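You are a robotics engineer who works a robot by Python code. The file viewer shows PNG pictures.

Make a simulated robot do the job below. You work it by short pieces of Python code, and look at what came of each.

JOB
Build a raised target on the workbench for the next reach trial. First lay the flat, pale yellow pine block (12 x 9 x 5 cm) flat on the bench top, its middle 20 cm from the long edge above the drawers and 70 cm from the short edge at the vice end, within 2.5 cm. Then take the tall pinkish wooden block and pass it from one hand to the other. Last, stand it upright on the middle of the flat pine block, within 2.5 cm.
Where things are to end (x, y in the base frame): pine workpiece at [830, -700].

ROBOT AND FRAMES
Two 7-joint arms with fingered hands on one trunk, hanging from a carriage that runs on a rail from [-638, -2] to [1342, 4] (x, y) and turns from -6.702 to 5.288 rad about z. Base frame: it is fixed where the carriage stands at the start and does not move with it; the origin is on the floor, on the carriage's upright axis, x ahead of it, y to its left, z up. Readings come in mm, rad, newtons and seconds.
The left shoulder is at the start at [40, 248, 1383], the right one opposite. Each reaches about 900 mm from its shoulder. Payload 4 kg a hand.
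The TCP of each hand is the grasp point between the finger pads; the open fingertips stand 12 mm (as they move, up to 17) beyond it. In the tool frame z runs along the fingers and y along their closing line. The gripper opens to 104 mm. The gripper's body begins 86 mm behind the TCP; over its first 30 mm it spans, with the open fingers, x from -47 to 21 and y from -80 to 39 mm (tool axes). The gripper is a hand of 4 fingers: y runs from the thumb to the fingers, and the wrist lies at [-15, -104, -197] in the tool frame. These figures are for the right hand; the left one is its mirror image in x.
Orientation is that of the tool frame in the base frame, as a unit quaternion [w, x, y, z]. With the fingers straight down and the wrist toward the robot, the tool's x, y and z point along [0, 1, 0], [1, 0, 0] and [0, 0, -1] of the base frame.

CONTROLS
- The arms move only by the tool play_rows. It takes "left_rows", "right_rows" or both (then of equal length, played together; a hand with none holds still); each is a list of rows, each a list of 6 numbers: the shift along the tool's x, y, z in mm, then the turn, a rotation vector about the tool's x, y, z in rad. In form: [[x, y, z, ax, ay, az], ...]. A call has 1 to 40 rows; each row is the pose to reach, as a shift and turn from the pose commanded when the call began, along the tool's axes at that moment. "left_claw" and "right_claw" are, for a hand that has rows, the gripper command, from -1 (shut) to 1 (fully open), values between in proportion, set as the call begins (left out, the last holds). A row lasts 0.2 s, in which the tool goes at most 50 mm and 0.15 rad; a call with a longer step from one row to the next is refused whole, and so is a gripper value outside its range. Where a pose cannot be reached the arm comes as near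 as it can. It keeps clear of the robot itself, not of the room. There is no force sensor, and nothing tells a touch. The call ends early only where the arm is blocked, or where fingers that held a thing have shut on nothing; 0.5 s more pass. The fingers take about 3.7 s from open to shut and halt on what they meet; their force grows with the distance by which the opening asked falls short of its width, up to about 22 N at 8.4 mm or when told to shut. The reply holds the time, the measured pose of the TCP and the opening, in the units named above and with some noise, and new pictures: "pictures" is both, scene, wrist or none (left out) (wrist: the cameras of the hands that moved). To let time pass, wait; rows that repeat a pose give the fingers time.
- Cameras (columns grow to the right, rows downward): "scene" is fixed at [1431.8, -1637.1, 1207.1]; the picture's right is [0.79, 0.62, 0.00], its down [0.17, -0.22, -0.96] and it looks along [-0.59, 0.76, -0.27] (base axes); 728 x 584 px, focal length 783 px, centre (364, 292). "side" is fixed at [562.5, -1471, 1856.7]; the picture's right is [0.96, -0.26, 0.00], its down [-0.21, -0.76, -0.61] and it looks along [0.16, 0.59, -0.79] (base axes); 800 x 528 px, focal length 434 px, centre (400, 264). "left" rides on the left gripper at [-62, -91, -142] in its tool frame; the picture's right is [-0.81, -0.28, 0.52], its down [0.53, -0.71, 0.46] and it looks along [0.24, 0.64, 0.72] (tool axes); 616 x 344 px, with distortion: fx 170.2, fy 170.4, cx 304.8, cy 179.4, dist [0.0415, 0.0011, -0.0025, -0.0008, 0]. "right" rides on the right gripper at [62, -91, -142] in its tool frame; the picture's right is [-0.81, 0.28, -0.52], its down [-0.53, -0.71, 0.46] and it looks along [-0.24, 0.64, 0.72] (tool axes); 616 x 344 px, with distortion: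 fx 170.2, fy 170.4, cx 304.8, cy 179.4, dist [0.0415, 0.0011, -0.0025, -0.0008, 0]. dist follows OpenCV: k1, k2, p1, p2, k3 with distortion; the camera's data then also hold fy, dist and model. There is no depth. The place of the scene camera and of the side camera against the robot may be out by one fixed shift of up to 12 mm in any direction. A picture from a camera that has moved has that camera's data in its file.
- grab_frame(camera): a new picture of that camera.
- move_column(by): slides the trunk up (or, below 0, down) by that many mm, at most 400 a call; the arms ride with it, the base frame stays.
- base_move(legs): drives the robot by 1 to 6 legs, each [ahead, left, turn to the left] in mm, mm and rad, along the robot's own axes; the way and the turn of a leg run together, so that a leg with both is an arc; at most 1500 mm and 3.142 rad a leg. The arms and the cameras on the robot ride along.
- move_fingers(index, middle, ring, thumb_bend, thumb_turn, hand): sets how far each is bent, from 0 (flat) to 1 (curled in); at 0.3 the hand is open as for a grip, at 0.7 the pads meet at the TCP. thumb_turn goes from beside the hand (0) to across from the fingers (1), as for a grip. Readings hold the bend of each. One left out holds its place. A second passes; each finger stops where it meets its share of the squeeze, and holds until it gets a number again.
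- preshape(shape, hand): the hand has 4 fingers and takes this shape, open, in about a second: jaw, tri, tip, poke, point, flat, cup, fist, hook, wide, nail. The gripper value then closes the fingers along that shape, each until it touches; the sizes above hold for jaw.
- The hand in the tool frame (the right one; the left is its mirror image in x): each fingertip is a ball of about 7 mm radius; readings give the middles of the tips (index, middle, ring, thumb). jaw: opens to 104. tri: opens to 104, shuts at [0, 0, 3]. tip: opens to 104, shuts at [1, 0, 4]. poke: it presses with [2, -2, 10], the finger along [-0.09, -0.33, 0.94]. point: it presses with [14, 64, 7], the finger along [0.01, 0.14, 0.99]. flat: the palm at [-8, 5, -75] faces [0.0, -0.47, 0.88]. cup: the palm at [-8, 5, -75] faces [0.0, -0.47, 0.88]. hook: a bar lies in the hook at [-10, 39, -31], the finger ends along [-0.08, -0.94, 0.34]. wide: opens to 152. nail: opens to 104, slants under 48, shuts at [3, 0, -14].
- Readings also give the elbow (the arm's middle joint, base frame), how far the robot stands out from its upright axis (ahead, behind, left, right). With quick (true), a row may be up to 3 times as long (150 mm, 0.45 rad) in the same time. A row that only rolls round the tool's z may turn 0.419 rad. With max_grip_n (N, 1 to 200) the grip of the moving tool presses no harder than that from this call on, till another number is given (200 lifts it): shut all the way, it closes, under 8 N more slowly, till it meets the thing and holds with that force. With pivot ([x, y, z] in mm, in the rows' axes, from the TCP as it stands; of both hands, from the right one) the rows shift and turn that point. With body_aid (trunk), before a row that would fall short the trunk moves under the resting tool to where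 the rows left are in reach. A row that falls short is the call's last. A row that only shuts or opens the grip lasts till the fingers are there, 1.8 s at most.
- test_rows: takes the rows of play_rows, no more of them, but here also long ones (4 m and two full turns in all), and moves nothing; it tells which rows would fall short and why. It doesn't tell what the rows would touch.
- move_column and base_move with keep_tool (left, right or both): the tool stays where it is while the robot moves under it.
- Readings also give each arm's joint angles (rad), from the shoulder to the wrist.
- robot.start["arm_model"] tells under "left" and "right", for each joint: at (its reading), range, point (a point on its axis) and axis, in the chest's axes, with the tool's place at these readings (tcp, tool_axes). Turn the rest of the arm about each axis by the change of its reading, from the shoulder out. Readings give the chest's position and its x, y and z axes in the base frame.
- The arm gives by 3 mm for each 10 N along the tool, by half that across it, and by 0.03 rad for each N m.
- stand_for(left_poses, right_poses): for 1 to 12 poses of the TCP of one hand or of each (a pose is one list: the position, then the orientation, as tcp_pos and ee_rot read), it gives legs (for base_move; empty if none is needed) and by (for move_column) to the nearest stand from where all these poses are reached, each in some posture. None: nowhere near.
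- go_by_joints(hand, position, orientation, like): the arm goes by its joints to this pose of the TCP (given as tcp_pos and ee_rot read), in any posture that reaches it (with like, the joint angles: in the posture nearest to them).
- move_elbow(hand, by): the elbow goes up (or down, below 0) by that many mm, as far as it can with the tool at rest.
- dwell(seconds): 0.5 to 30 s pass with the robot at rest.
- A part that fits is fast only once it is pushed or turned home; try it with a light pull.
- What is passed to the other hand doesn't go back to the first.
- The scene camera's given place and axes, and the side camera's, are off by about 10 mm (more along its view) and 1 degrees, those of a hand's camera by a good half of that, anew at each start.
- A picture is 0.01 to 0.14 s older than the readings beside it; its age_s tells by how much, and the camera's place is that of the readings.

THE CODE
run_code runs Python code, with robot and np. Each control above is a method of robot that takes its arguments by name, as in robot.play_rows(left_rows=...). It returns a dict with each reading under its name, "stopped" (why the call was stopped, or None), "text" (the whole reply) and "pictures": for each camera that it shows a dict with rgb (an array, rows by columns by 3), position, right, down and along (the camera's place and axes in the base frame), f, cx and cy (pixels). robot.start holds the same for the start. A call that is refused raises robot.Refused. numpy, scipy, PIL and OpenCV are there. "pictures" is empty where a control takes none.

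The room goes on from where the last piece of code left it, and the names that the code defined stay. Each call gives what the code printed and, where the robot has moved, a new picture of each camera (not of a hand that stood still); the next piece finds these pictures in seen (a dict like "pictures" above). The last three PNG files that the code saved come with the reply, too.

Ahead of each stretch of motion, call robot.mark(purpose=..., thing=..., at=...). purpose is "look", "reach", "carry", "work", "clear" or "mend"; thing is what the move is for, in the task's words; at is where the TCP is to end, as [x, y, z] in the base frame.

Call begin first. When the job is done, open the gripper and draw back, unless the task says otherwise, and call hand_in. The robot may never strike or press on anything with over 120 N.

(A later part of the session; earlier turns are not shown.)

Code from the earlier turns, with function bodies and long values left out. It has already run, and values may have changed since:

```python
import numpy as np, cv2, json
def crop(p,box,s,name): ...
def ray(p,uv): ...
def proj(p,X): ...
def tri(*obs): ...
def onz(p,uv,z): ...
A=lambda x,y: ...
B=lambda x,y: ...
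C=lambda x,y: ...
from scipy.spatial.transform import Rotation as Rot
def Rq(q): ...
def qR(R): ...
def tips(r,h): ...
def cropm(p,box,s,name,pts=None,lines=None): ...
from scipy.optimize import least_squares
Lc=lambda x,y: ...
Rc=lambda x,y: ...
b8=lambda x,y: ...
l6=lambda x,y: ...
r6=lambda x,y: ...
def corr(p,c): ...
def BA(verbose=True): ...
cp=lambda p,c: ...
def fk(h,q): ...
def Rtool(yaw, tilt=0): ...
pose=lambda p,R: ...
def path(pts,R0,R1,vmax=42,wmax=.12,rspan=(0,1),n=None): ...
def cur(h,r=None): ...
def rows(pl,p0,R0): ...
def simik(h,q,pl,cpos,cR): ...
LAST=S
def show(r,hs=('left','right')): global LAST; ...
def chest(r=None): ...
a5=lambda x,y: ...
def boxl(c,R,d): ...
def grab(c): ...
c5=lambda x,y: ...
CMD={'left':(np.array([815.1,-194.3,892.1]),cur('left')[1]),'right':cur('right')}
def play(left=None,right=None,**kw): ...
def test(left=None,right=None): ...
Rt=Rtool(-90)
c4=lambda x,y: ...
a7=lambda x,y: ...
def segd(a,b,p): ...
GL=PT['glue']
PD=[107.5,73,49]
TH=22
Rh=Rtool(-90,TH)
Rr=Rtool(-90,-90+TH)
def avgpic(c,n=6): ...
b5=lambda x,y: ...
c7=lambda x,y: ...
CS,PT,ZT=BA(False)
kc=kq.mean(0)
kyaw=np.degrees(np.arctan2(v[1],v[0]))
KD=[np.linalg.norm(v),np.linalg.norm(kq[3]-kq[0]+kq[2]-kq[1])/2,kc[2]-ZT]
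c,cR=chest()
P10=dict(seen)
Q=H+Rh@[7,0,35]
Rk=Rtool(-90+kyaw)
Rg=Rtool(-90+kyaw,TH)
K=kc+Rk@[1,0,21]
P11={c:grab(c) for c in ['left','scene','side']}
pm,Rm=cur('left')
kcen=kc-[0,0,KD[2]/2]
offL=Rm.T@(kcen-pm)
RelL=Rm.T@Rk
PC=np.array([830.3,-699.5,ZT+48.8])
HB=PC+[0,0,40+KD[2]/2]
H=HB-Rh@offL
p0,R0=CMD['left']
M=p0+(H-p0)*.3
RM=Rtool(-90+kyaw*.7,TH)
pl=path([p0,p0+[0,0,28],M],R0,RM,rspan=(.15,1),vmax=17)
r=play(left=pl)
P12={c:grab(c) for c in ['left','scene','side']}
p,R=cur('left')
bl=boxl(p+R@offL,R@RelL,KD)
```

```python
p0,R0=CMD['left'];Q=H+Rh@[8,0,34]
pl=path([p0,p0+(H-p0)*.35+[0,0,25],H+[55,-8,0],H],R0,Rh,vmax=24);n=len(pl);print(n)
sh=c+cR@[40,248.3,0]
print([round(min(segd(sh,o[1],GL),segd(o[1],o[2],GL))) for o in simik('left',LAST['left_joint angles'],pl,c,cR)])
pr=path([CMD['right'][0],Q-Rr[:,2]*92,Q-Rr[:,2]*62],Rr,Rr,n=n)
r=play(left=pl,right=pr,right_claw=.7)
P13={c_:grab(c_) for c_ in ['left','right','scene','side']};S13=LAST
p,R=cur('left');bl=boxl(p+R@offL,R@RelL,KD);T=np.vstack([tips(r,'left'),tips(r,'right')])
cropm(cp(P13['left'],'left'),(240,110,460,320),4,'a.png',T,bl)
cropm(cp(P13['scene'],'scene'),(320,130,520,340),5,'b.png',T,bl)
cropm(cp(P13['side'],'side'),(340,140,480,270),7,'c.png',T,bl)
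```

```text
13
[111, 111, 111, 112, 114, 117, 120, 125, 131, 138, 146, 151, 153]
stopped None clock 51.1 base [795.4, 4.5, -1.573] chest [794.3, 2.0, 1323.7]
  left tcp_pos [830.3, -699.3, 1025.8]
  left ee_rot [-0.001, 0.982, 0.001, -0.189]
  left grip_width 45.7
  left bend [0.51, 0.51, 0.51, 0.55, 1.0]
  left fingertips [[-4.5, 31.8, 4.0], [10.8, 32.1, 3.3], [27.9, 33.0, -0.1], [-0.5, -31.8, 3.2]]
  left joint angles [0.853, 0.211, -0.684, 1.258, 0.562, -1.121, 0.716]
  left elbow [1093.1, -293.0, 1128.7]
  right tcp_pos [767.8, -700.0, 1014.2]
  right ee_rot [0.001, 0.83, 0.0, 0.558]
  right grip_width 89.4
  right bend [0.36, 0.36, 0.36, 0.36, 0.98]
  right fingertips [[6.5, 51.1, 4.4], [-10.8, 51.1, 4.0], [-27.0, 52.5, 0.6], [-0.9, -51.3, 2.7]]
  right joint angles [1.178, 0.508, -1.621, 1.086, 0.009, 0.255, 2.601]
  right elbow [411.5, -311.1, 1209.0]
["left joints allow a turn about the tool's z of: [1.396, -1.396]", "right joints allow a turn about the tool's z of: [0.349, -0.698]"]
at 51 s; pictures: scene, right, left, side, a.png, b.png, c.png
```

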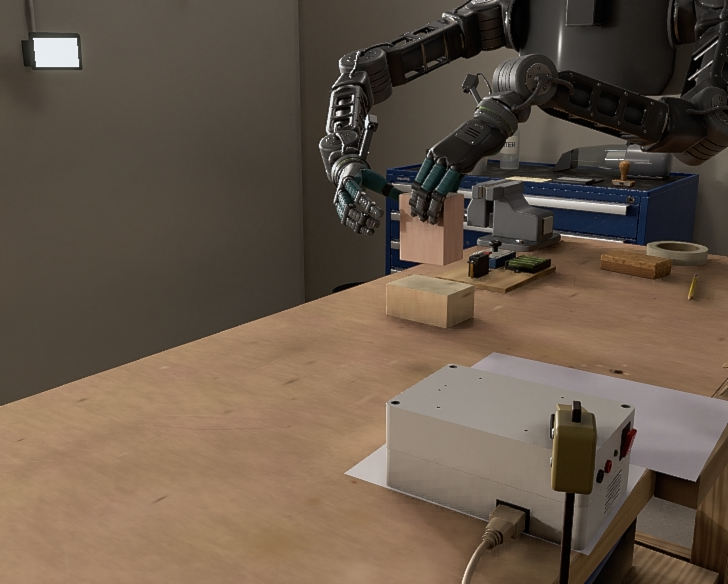

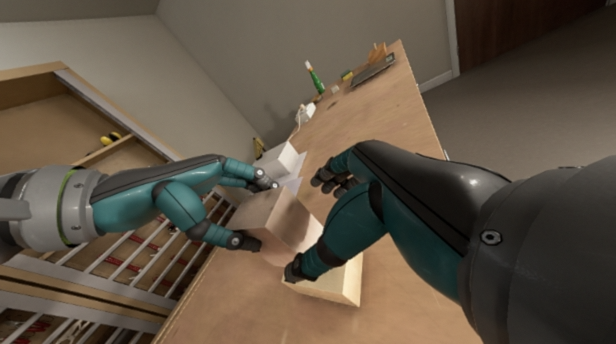

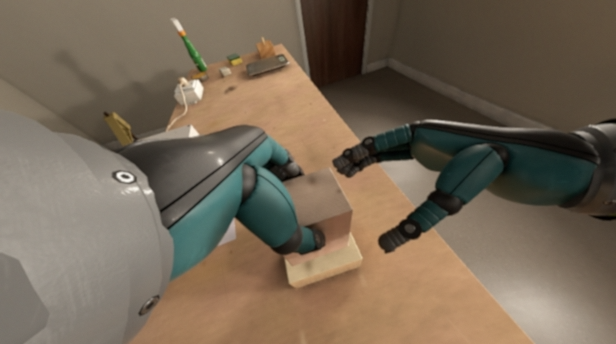

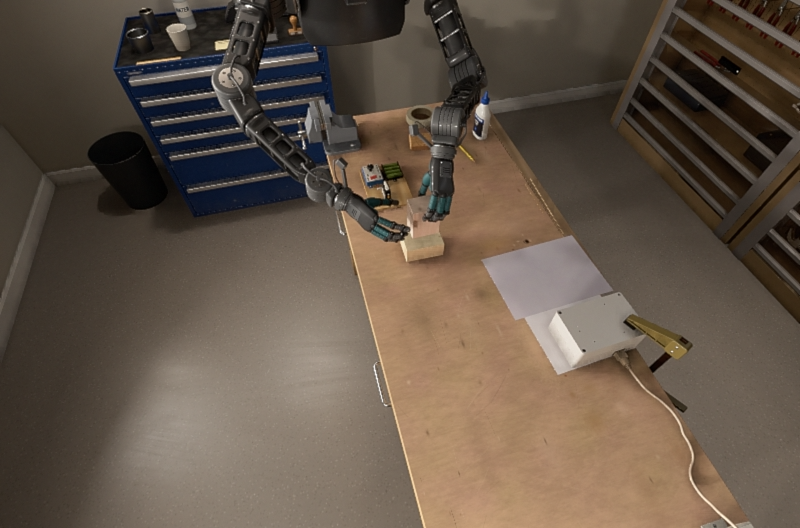

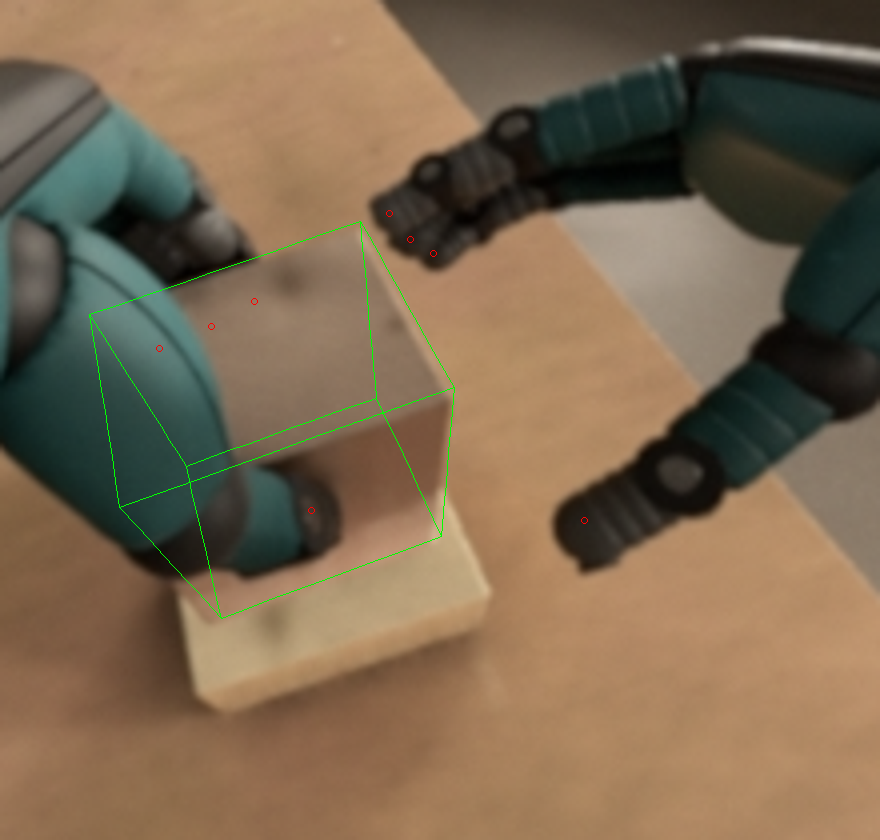

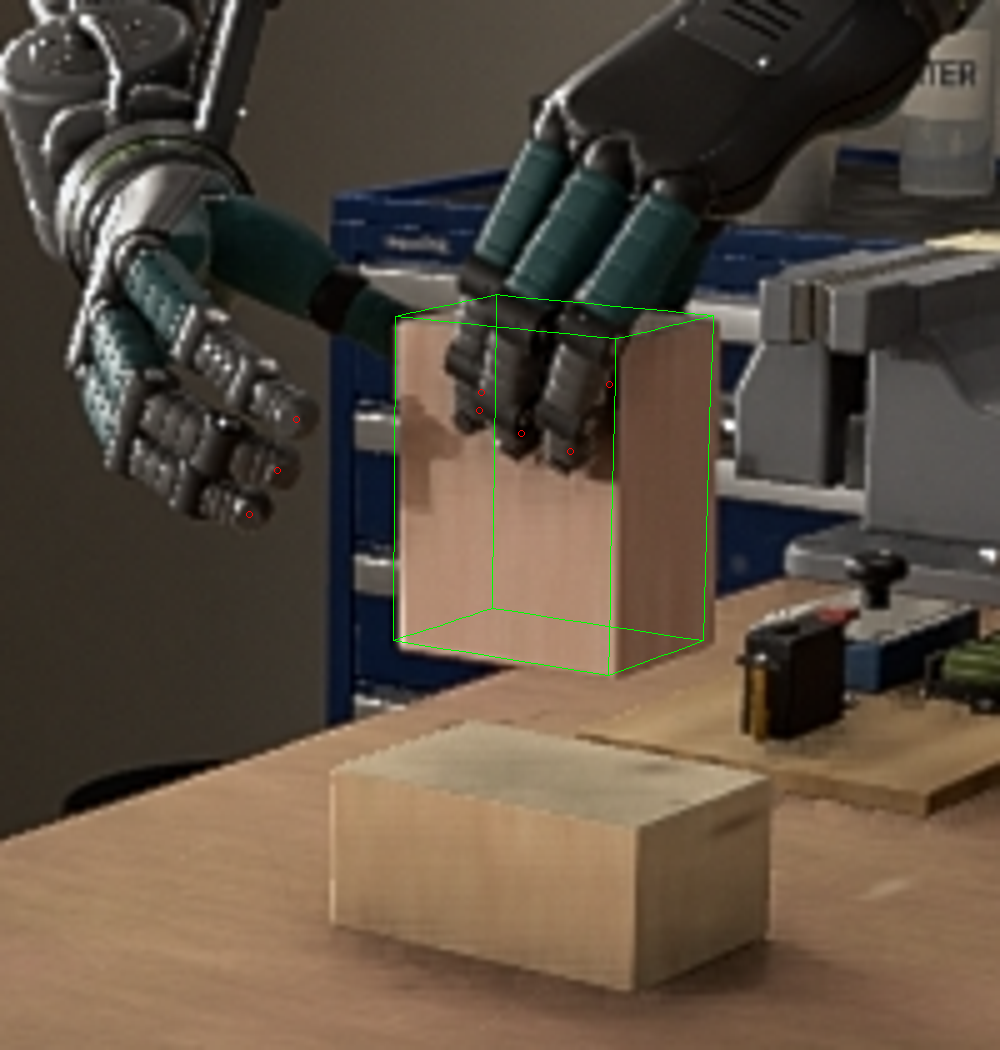

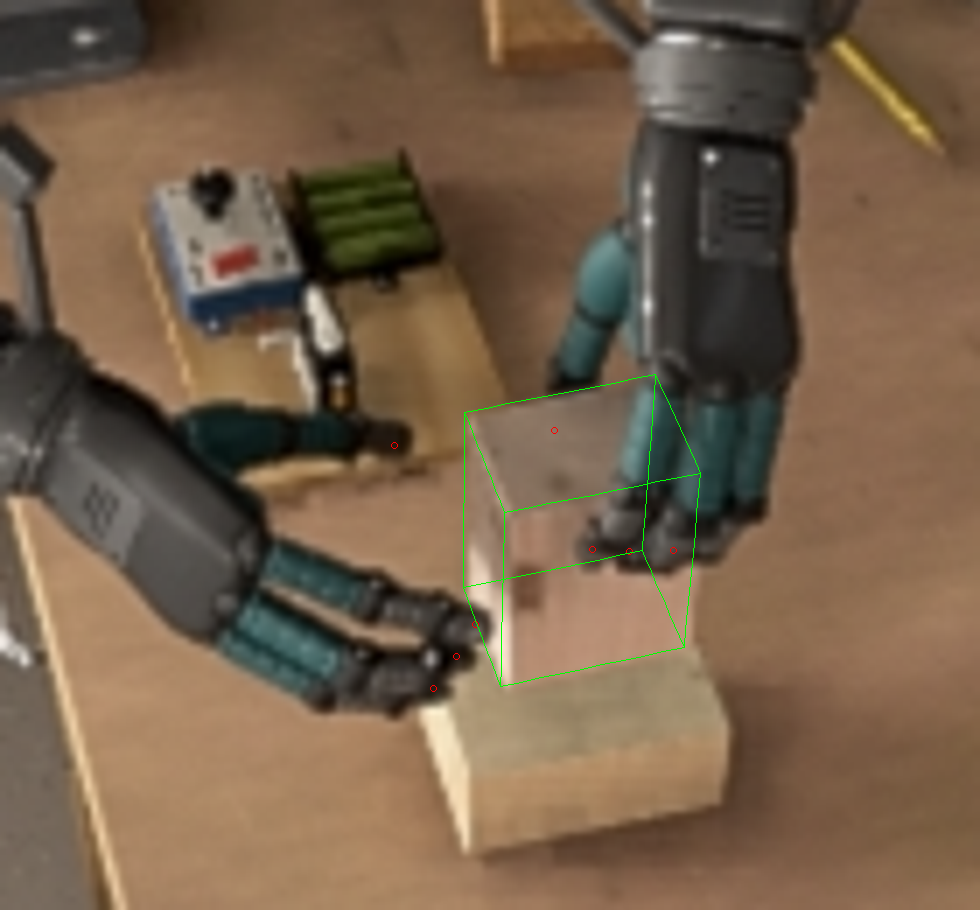

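```python
Q=H+Rh@[9,0,34.5]
robot.mark(purpose='reach',thing='tall pinkish wooden block',at=Q.tolist())
r=play(right=path([CMD['right'][0],Q-Rr[:,2]*35,Q],Rr,Rr,vmax=15),right_claw=.5)
print(Q,cur('right')[0]-Q)
if r['stopped'] is None and np.linalg.norm(cur('right')[0]-Q)<4:
    r=play(right=[CMD['right']],right_claw=-1)
show(r,['left'])
def look():
    Pn={c_:grab(c_) for c_ in ['left','right','scene','side']};T=np.vstack([tips(LAST,'left'),tips(LAST,'right')])
    cropm(cp(Pn['right'],'right'),(190,120,400,320),5,'a.png',T,bl)
    cropm(cp(Pn['scene'],'scene'),(320,130,520,340),5,'b.png',T,bl)
    cropm(cp(Pn['side'],'side'),(340,140,480,270),7,'c.png',T,bl)
    return Pn
P14=look();S14=LAST
```

```text
stopped None clock 52.8 base [795.5, 4.5, -1.573] chest [794.4, 2.0, 1323.7]
  right tcp_pos [827.1, -698.7, 989.3]
  right ee_rot [0.002, 0.83, 0.0, 0.558]
  right grip_width 76.6
  right bend [0.4, 0.4, 0.4, 0.41, 0.99]
  right fingertips [[6.6, 46.1, 4.1], [-11.2, 45.5, 4.9], [-26.8, 46.3, -0.4], [0.2, -48.0, 3.0]]
  right joint angles [1.121, 0.349, -1.581, 0.962, 0.016, 0.22, 2.545]
  right elbow [460.9, -321.7, 1187.5]
["right joints allow a turn about the tool's z of: [0.349, -0.524]"]
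[ 827.075 -699.364  990.437] [ 0.025  0.664 -1.137]
stopped None clock 54.5 base [795.5, 4.5, -1.573] chest [794.3, 2.0, 1323.7]
  right tcp_pos [827.0, -698.6, 989.6]
  right ee_rot [0.002, 0.83, 0.001, 0.558]
  right grip_width 46.6
  right bend [0.51, 0.51, 0.51, 0.55, 1.0]
  right fingertips [[5.8, 31.3, 3.9], [-10.3, 32.4, 4.4], [-28.2, 32.5, 0.1], [0.4, -33.7, 2.4]]
  right joint angles [1.119, 0.351, -1.58, 0.962, 0.014, 0.22, 2.543]
  right elbow [464.0, -322.1, 1184.1]
["right joints allow a turn about the tool's z of: [0.349, -0.524]"]
stopped None clock 54.5 base [795.5, 4.5, -1.573] chest [794.3, 2.0, 1323.7]
  left tcp_pos [830.3, -699.1, 1026.0]
  left ee_rot [-0.002, 0.982, 0.001, -0.189]
  left grip_width 45.5
  left bend [0.51, 0.5, 0.51, 0.55, 1.0]
  left fingertips [[-4.5, 31.8, 4.0], [10.8, 32.1, 3.3], [27.9, 33.0, -0.1], [-0.5, -31.8, 3.2]]
  left joint angles [0.853, 0.209, -0.684, 1.257, 0.564, -1.122, 0.714]
  left elbow [1093.1, -293.0, 1128.7]
at 54 s; pictures: scene, right, side, a.png, b.png, c.png
```

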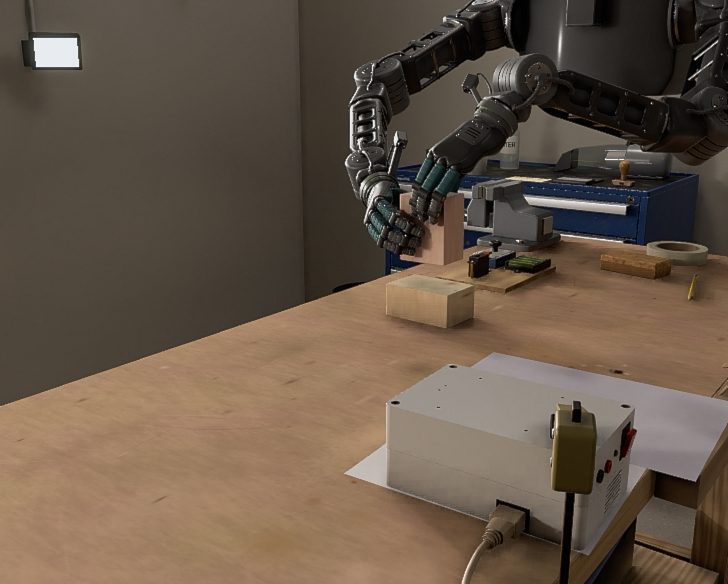

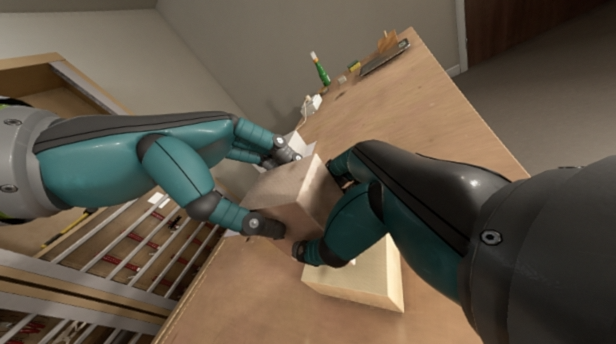

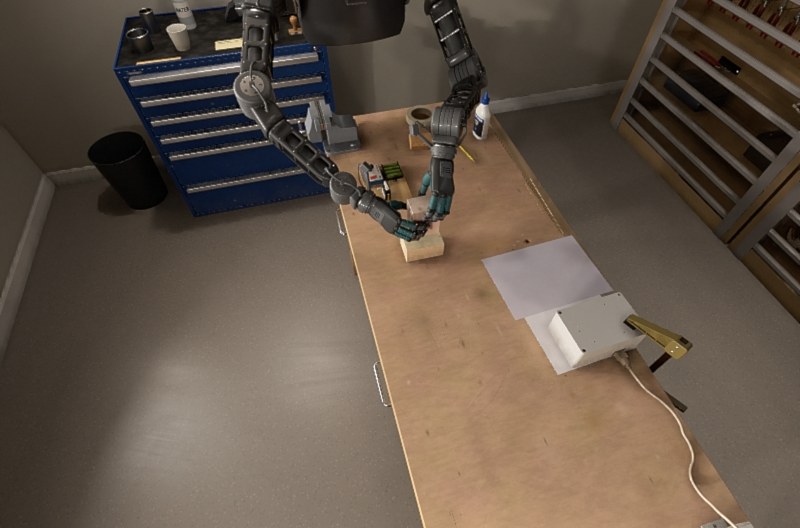

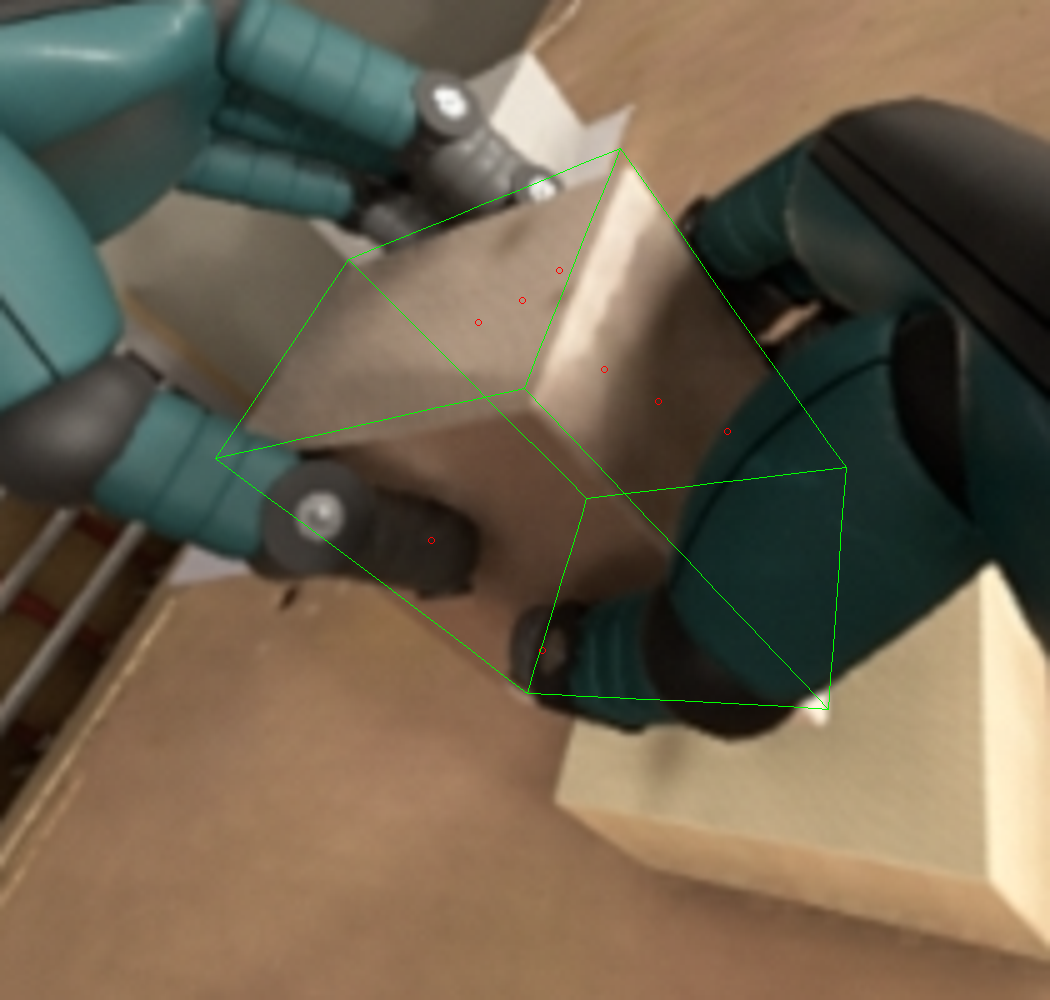

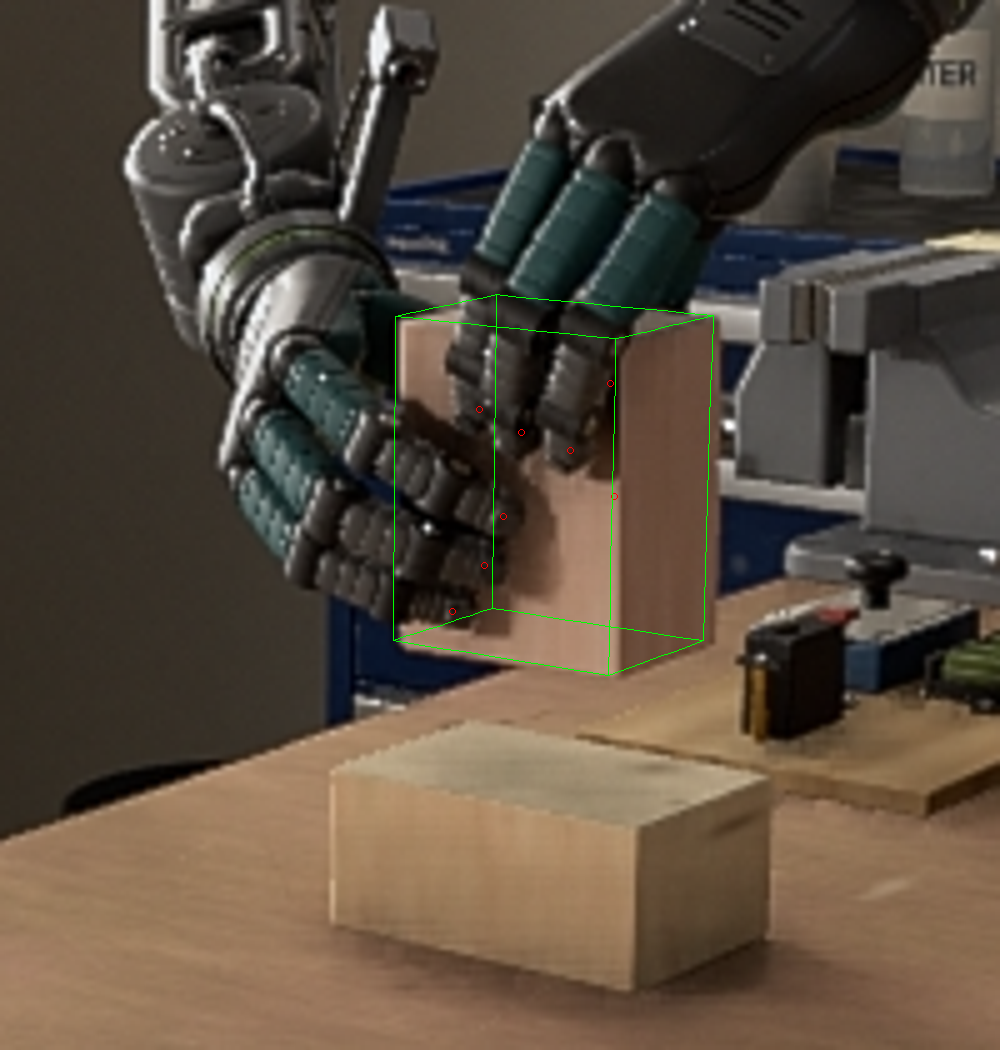

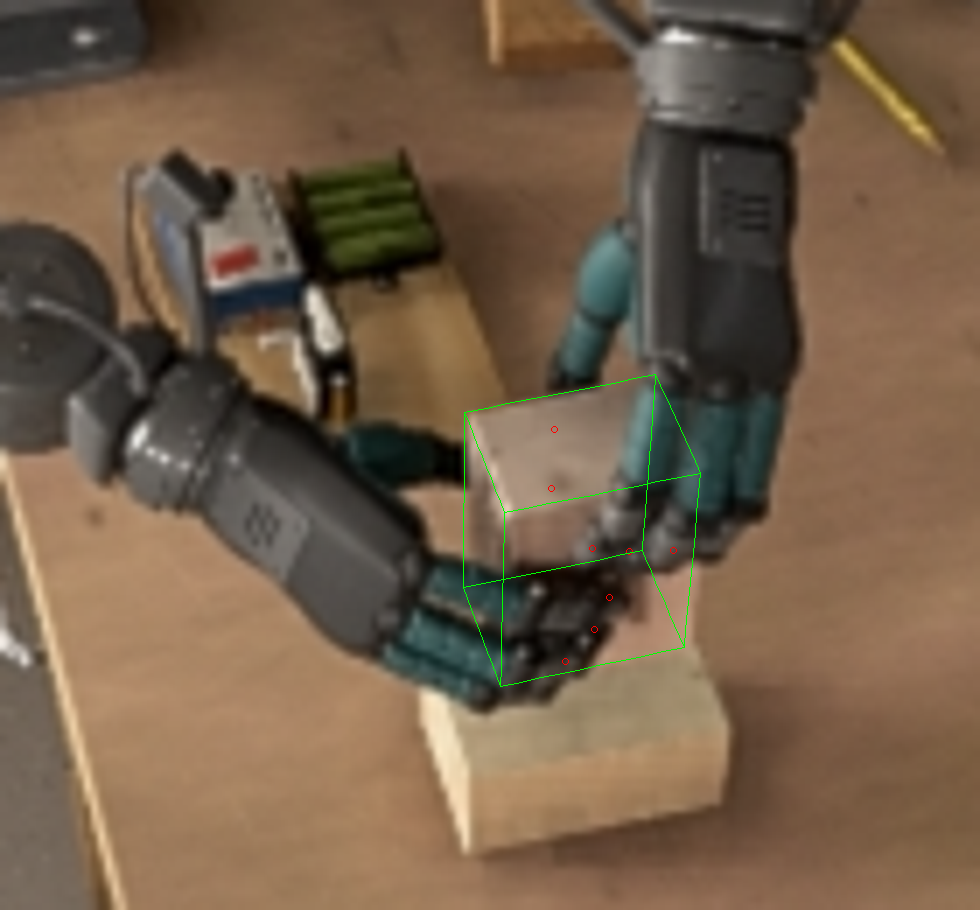

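```python
PK=np.array([895,-712,1150.])
pl=path([H,H-Rh[:,2]*70,PK],Rh,Rtool(-90,14),vmax=30)
print([(round(min(segd(sh,o[1],GL),segd(o[1],o[2],GL)))) for o in simik('left',LAST['left_joint angles'],pl,c,cR)])
robot.mark(purpose='clear',thing='tall pinkish wooden block',at=PK.tolist())
r=play(left=[CMD['left']],left_claw=.45)
print('right',r['right_grip_width'],r['right_fingertips'])
if r['left_grip_width']>64 and r['right_grip_width']>42:
    r=play(left=pl,left_claw=1)
show(r,['right'])
P15=look();S15=LAST
```

```text
[150, 156, 165, 176, 189, 195]
stopped None clock 55.6 base [795.5, 4.5, -1.573] chest [794.3, 2.0, 1323.7]
  left tcp_pos [830.3, -699.0, 1026.0]
  left ee_rot [-0.001, 0.982, 0.002, -0.189]
  left grip_width 76.6
  left bend [0.41, 0.41, 0.41, 0.41, 0.99]
  left fingertips [[-4.7, 44.8, 4.0], [10.4, 45.2, 3.7], [28.1, 45.1, 0.9], [0.4, -46.5, 3.0]]
  left joint angles [0.853, 0.211, -0.684, 1.26, 0.562, -1.122, 0.716]
  left elbow [1093.1, -293.0, 1128.7]
["left joints allow a turn about the tool's z of: [1.396, -1.396]"]
right 45.6 [[5.8, 31.3, 3.9], [-10.3, 32.4, 4.4], [-28.2, 32.5, 0.1], [0.4, -33.7, 2.4]]
stopped None clock 57.2 base [795.5, 4.5, -1.573] chest [794.4, 1.9, 1323.7]
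  left tcp_pos [894.1, -709.0, 1149.7]
  left ee_rot [-0.004, 0.993, -0.002, -0.122]
  left grip_width 98.3
  left bend [0.31, 0.3, 0.3, 0.33, 0.97]
  left fingertips [[-5.8, 57.0, 3.8], [11.3, 58.5, 4.0], [27.3, 59.5, 0.0], [-0.3, -59.8, 1.1]]
  left joint angles [1.061, 0.274, -0.632, 1.297, 0.623, -1.407, 0.621]
  left elbow [1112.0, -328.7, 1190.5]
["left joints allow a turn about the tool's z of: [1.396, -1.396]"]
stopped None clock 57.2 base [795.5, 4.5, -1.573] chest [794.4, 1.9, 1323.7]
  right tcp_pos [826.9, -698.7, 989.1]
  right ee_rot [0.001, 0.83, 0.001, 0.558]
  right grip_width 45.6
  right bend [0.51, 0.51, 0.51, 0.55, 1.0]
  right fingertips [[5.8, 31.3, 3.9], [-10.3, 32.4, 4.4], [-28.2, 32.5, 0.1], [0.4, -33.7, 2.4]]
  right joint angles [1.119, 0.349, -1.581, 0.962, 0.016, 0.22, 2.545]
  right elbow [461.0, -322.0, 1185.3]
at 57 s; pictures: scene, left, side, a.png, b.png, c.png
```

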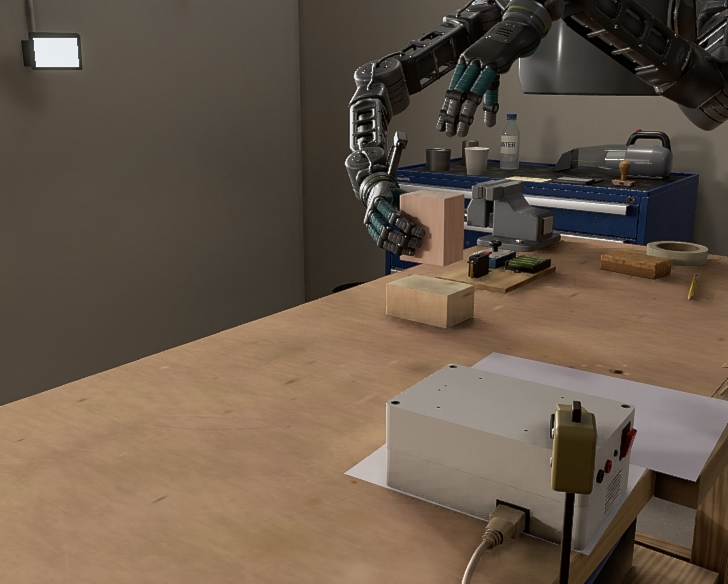

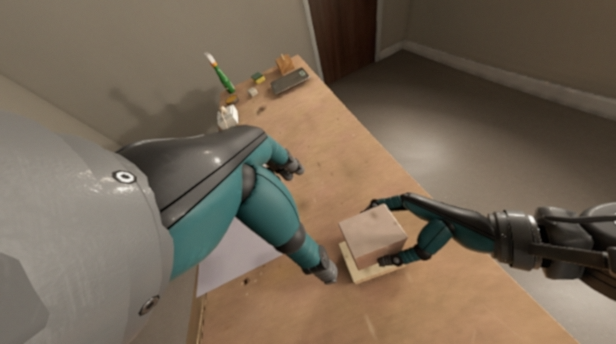

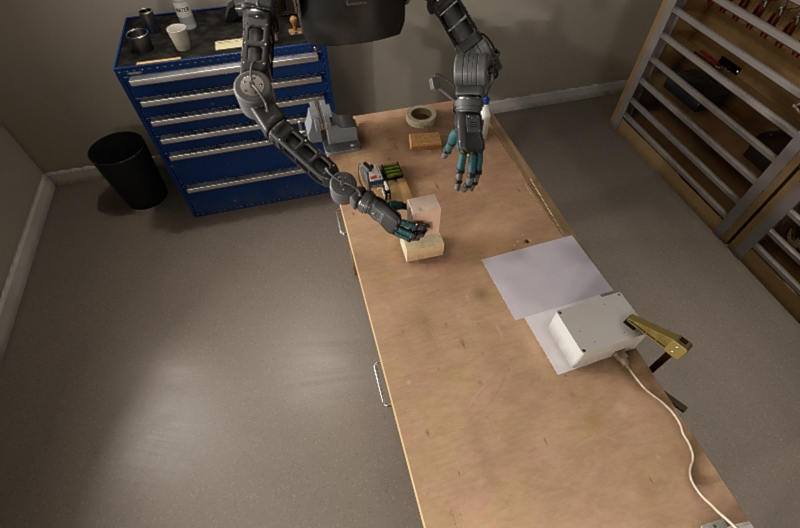

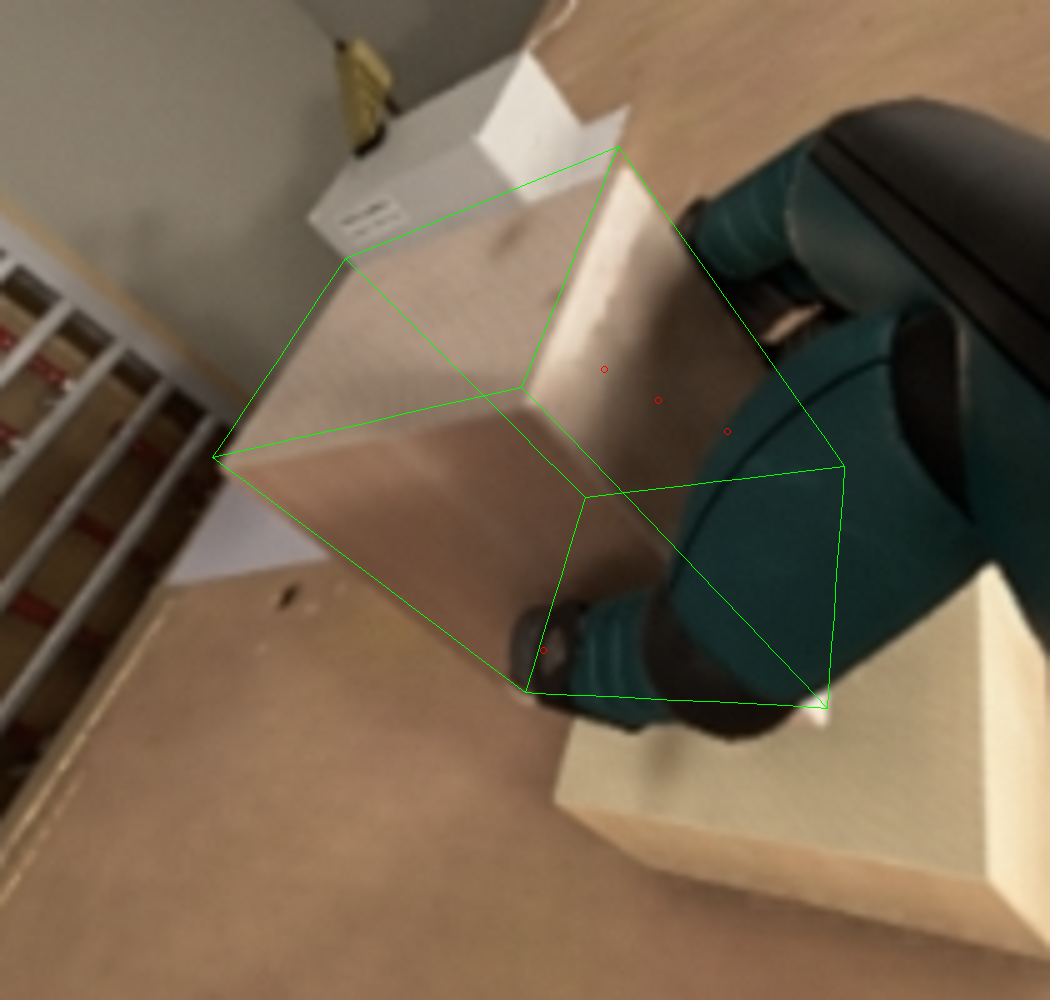

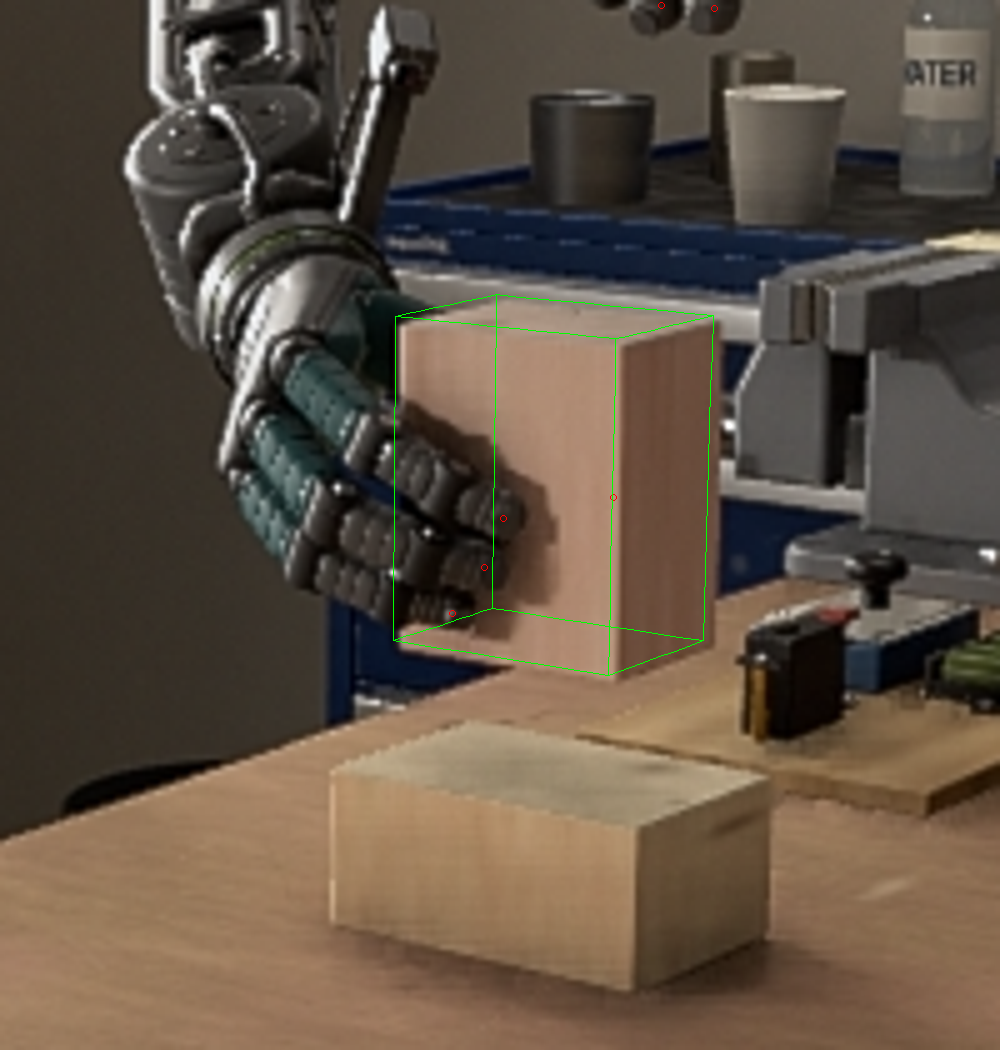

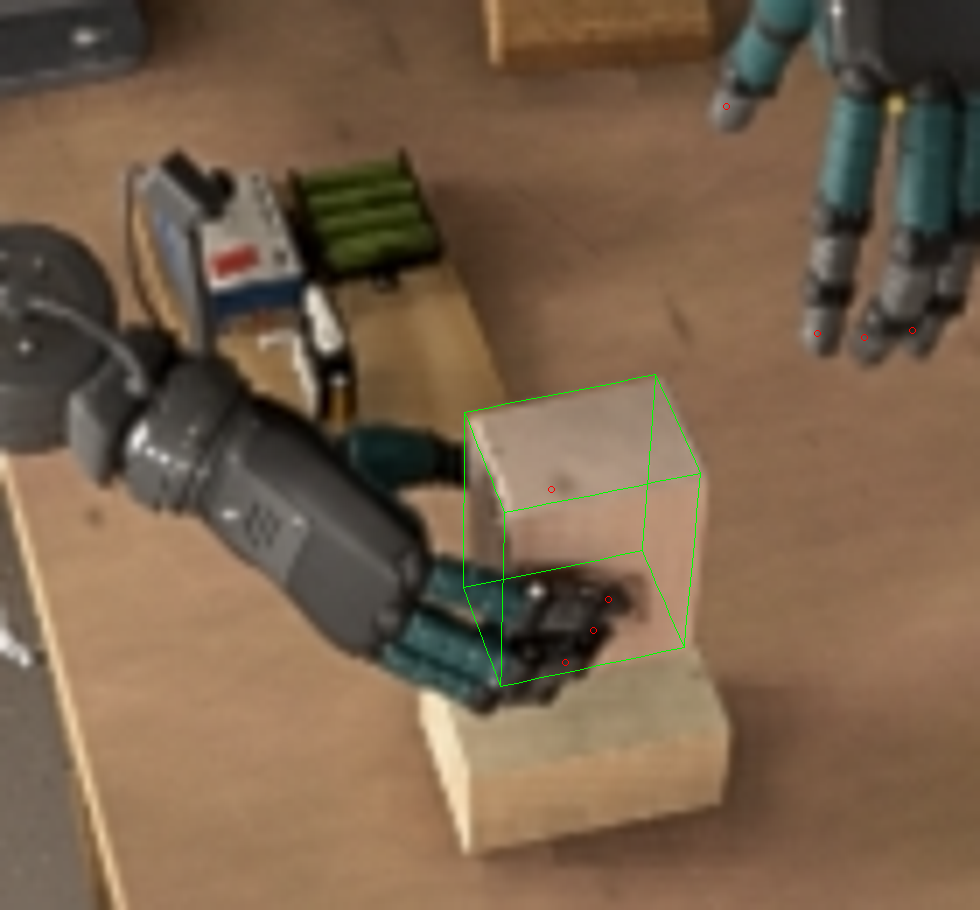

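```python
sc=cp(P15['scene'],'scene');sd=cp(P15['side'],'side');b5=lambda x,y:(320+x/5,130+y/5);c7=lambda x,y:(340+x/7,140+y/7)
def fitbox(obs,d,x0):
    f=lambda x:np.concatenate([proj(p,x[:3]+Rot.from_rotvec(x[3:]).apply(np.array(s)*np.array(d)/2))[0]-uv for p,s,uv in obs])
    s=least_squares(f,np.r_[x0,0,0,0],x_scale='jac');print(s.x[:3].round(1),np.degrees(s.x[3:]).round(1),np.abs(s.fun).max().round(1));return s.x
xk=fitbox([(sc,(-1,-1,1),b5(399,324)),(sc,(1,-1,1),b5(624,345)),(sc,(1,1,1),b5(722,321)),(sc,(1,-1,-1),b5(618,681)),(sc,(-1,-1,-1),b5(399,647)),(sc,(1,1,-1),b5(714,645)),
(sd,(-1,1,1),c7(467,414)),(sd,(1,1,1),c7(658,376)),(sd,(1,-1,1),c7(706,476)),(sd,(-1,-1,1),c7(509,514))],KD,HB)
xp=fitbox([(sc,(-1,-1,1),b5(331,770)),(sc,(1,-1,1),b5(638,827)),(sc,(1,1,1),b5(770,775)),(sc,(1,-1,-1),b5(635,991)),(sc,(-1,-1,-1),b5(330,924)),(sc,(-1,1,1),b5(470,721)),
(sd,(1,-1,1),c7(729,722)),(sd,(-1,-1,1),c7(468,776)),(sd,(-1,-1,-1),c7(467,852)),(sd,(1,-1,-1),c7(721,800))],PD,PC-[0,0,24])
gap=xk[2]-KD[2]/2-(xp[2]+PD[2]/2);print('gap',gap,'ring above bottom',tips(LAST,'right')[2,2]-(xk[2]-KD[2]/2))
assert 33<gap<43
p0,R0=CMD['right'];F=p0+np.r_[xp[:2]-xk[:2],-gap-.8];print(F)
robot.mark(purpose='carry',thing='tall pinkish wooden block',at=F.tolist())
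pl=[(p0+(F-p0)*u,R0) for u in (.08,.26,.48,.68,.83,.92,.97,1)]
r=play(right=pl)
bl=boxl([xp[0],xp[1],xp[2]+PD[2]/2+KD[2]/2],np.eye(3),KD)
P16=look()
```

```text
[ 831.  -698.4  997.4] [ 0.5 -0.2  0.8] 0.6
[ 830.8 -699.8  886.4] [-0.2 -0.  -0.1] 0.3
gap 38.144430785894656 ring above bottom 13.961431081516366
[ 826.879 -700.722  951.492]
stopped None clock 59.1 base [795.5, 4.5, -1.573] chest [794.3, 2.0, 1323.8]
  right tcp_pos [827.2, -701.2, 952.0]
  right ee_rot [0.001, 0.83, 0.001, 0.558]
  right grip_width 45.4
  right bend [0.51, 0.51, 0.51, 0.55, 1.0]
  right fingertips [[5.8, 31.3, 3.9], [-10.3, 32.4, 4.4], [-28.2, 32.5, 0.1], [0.4, -33.7, 2.4]]
  right joint angles [1.044, 0.267, -1.525, 0.798, 0.012, 0.304, 2.468]
  right elbow [487.1, -314.3, 1160.6]
["right joints allow a turn about the tool's z of: [0.349, -0.349]"]
at 59 s; pictures: scene, right, side, a.png, b.png, c.png
```

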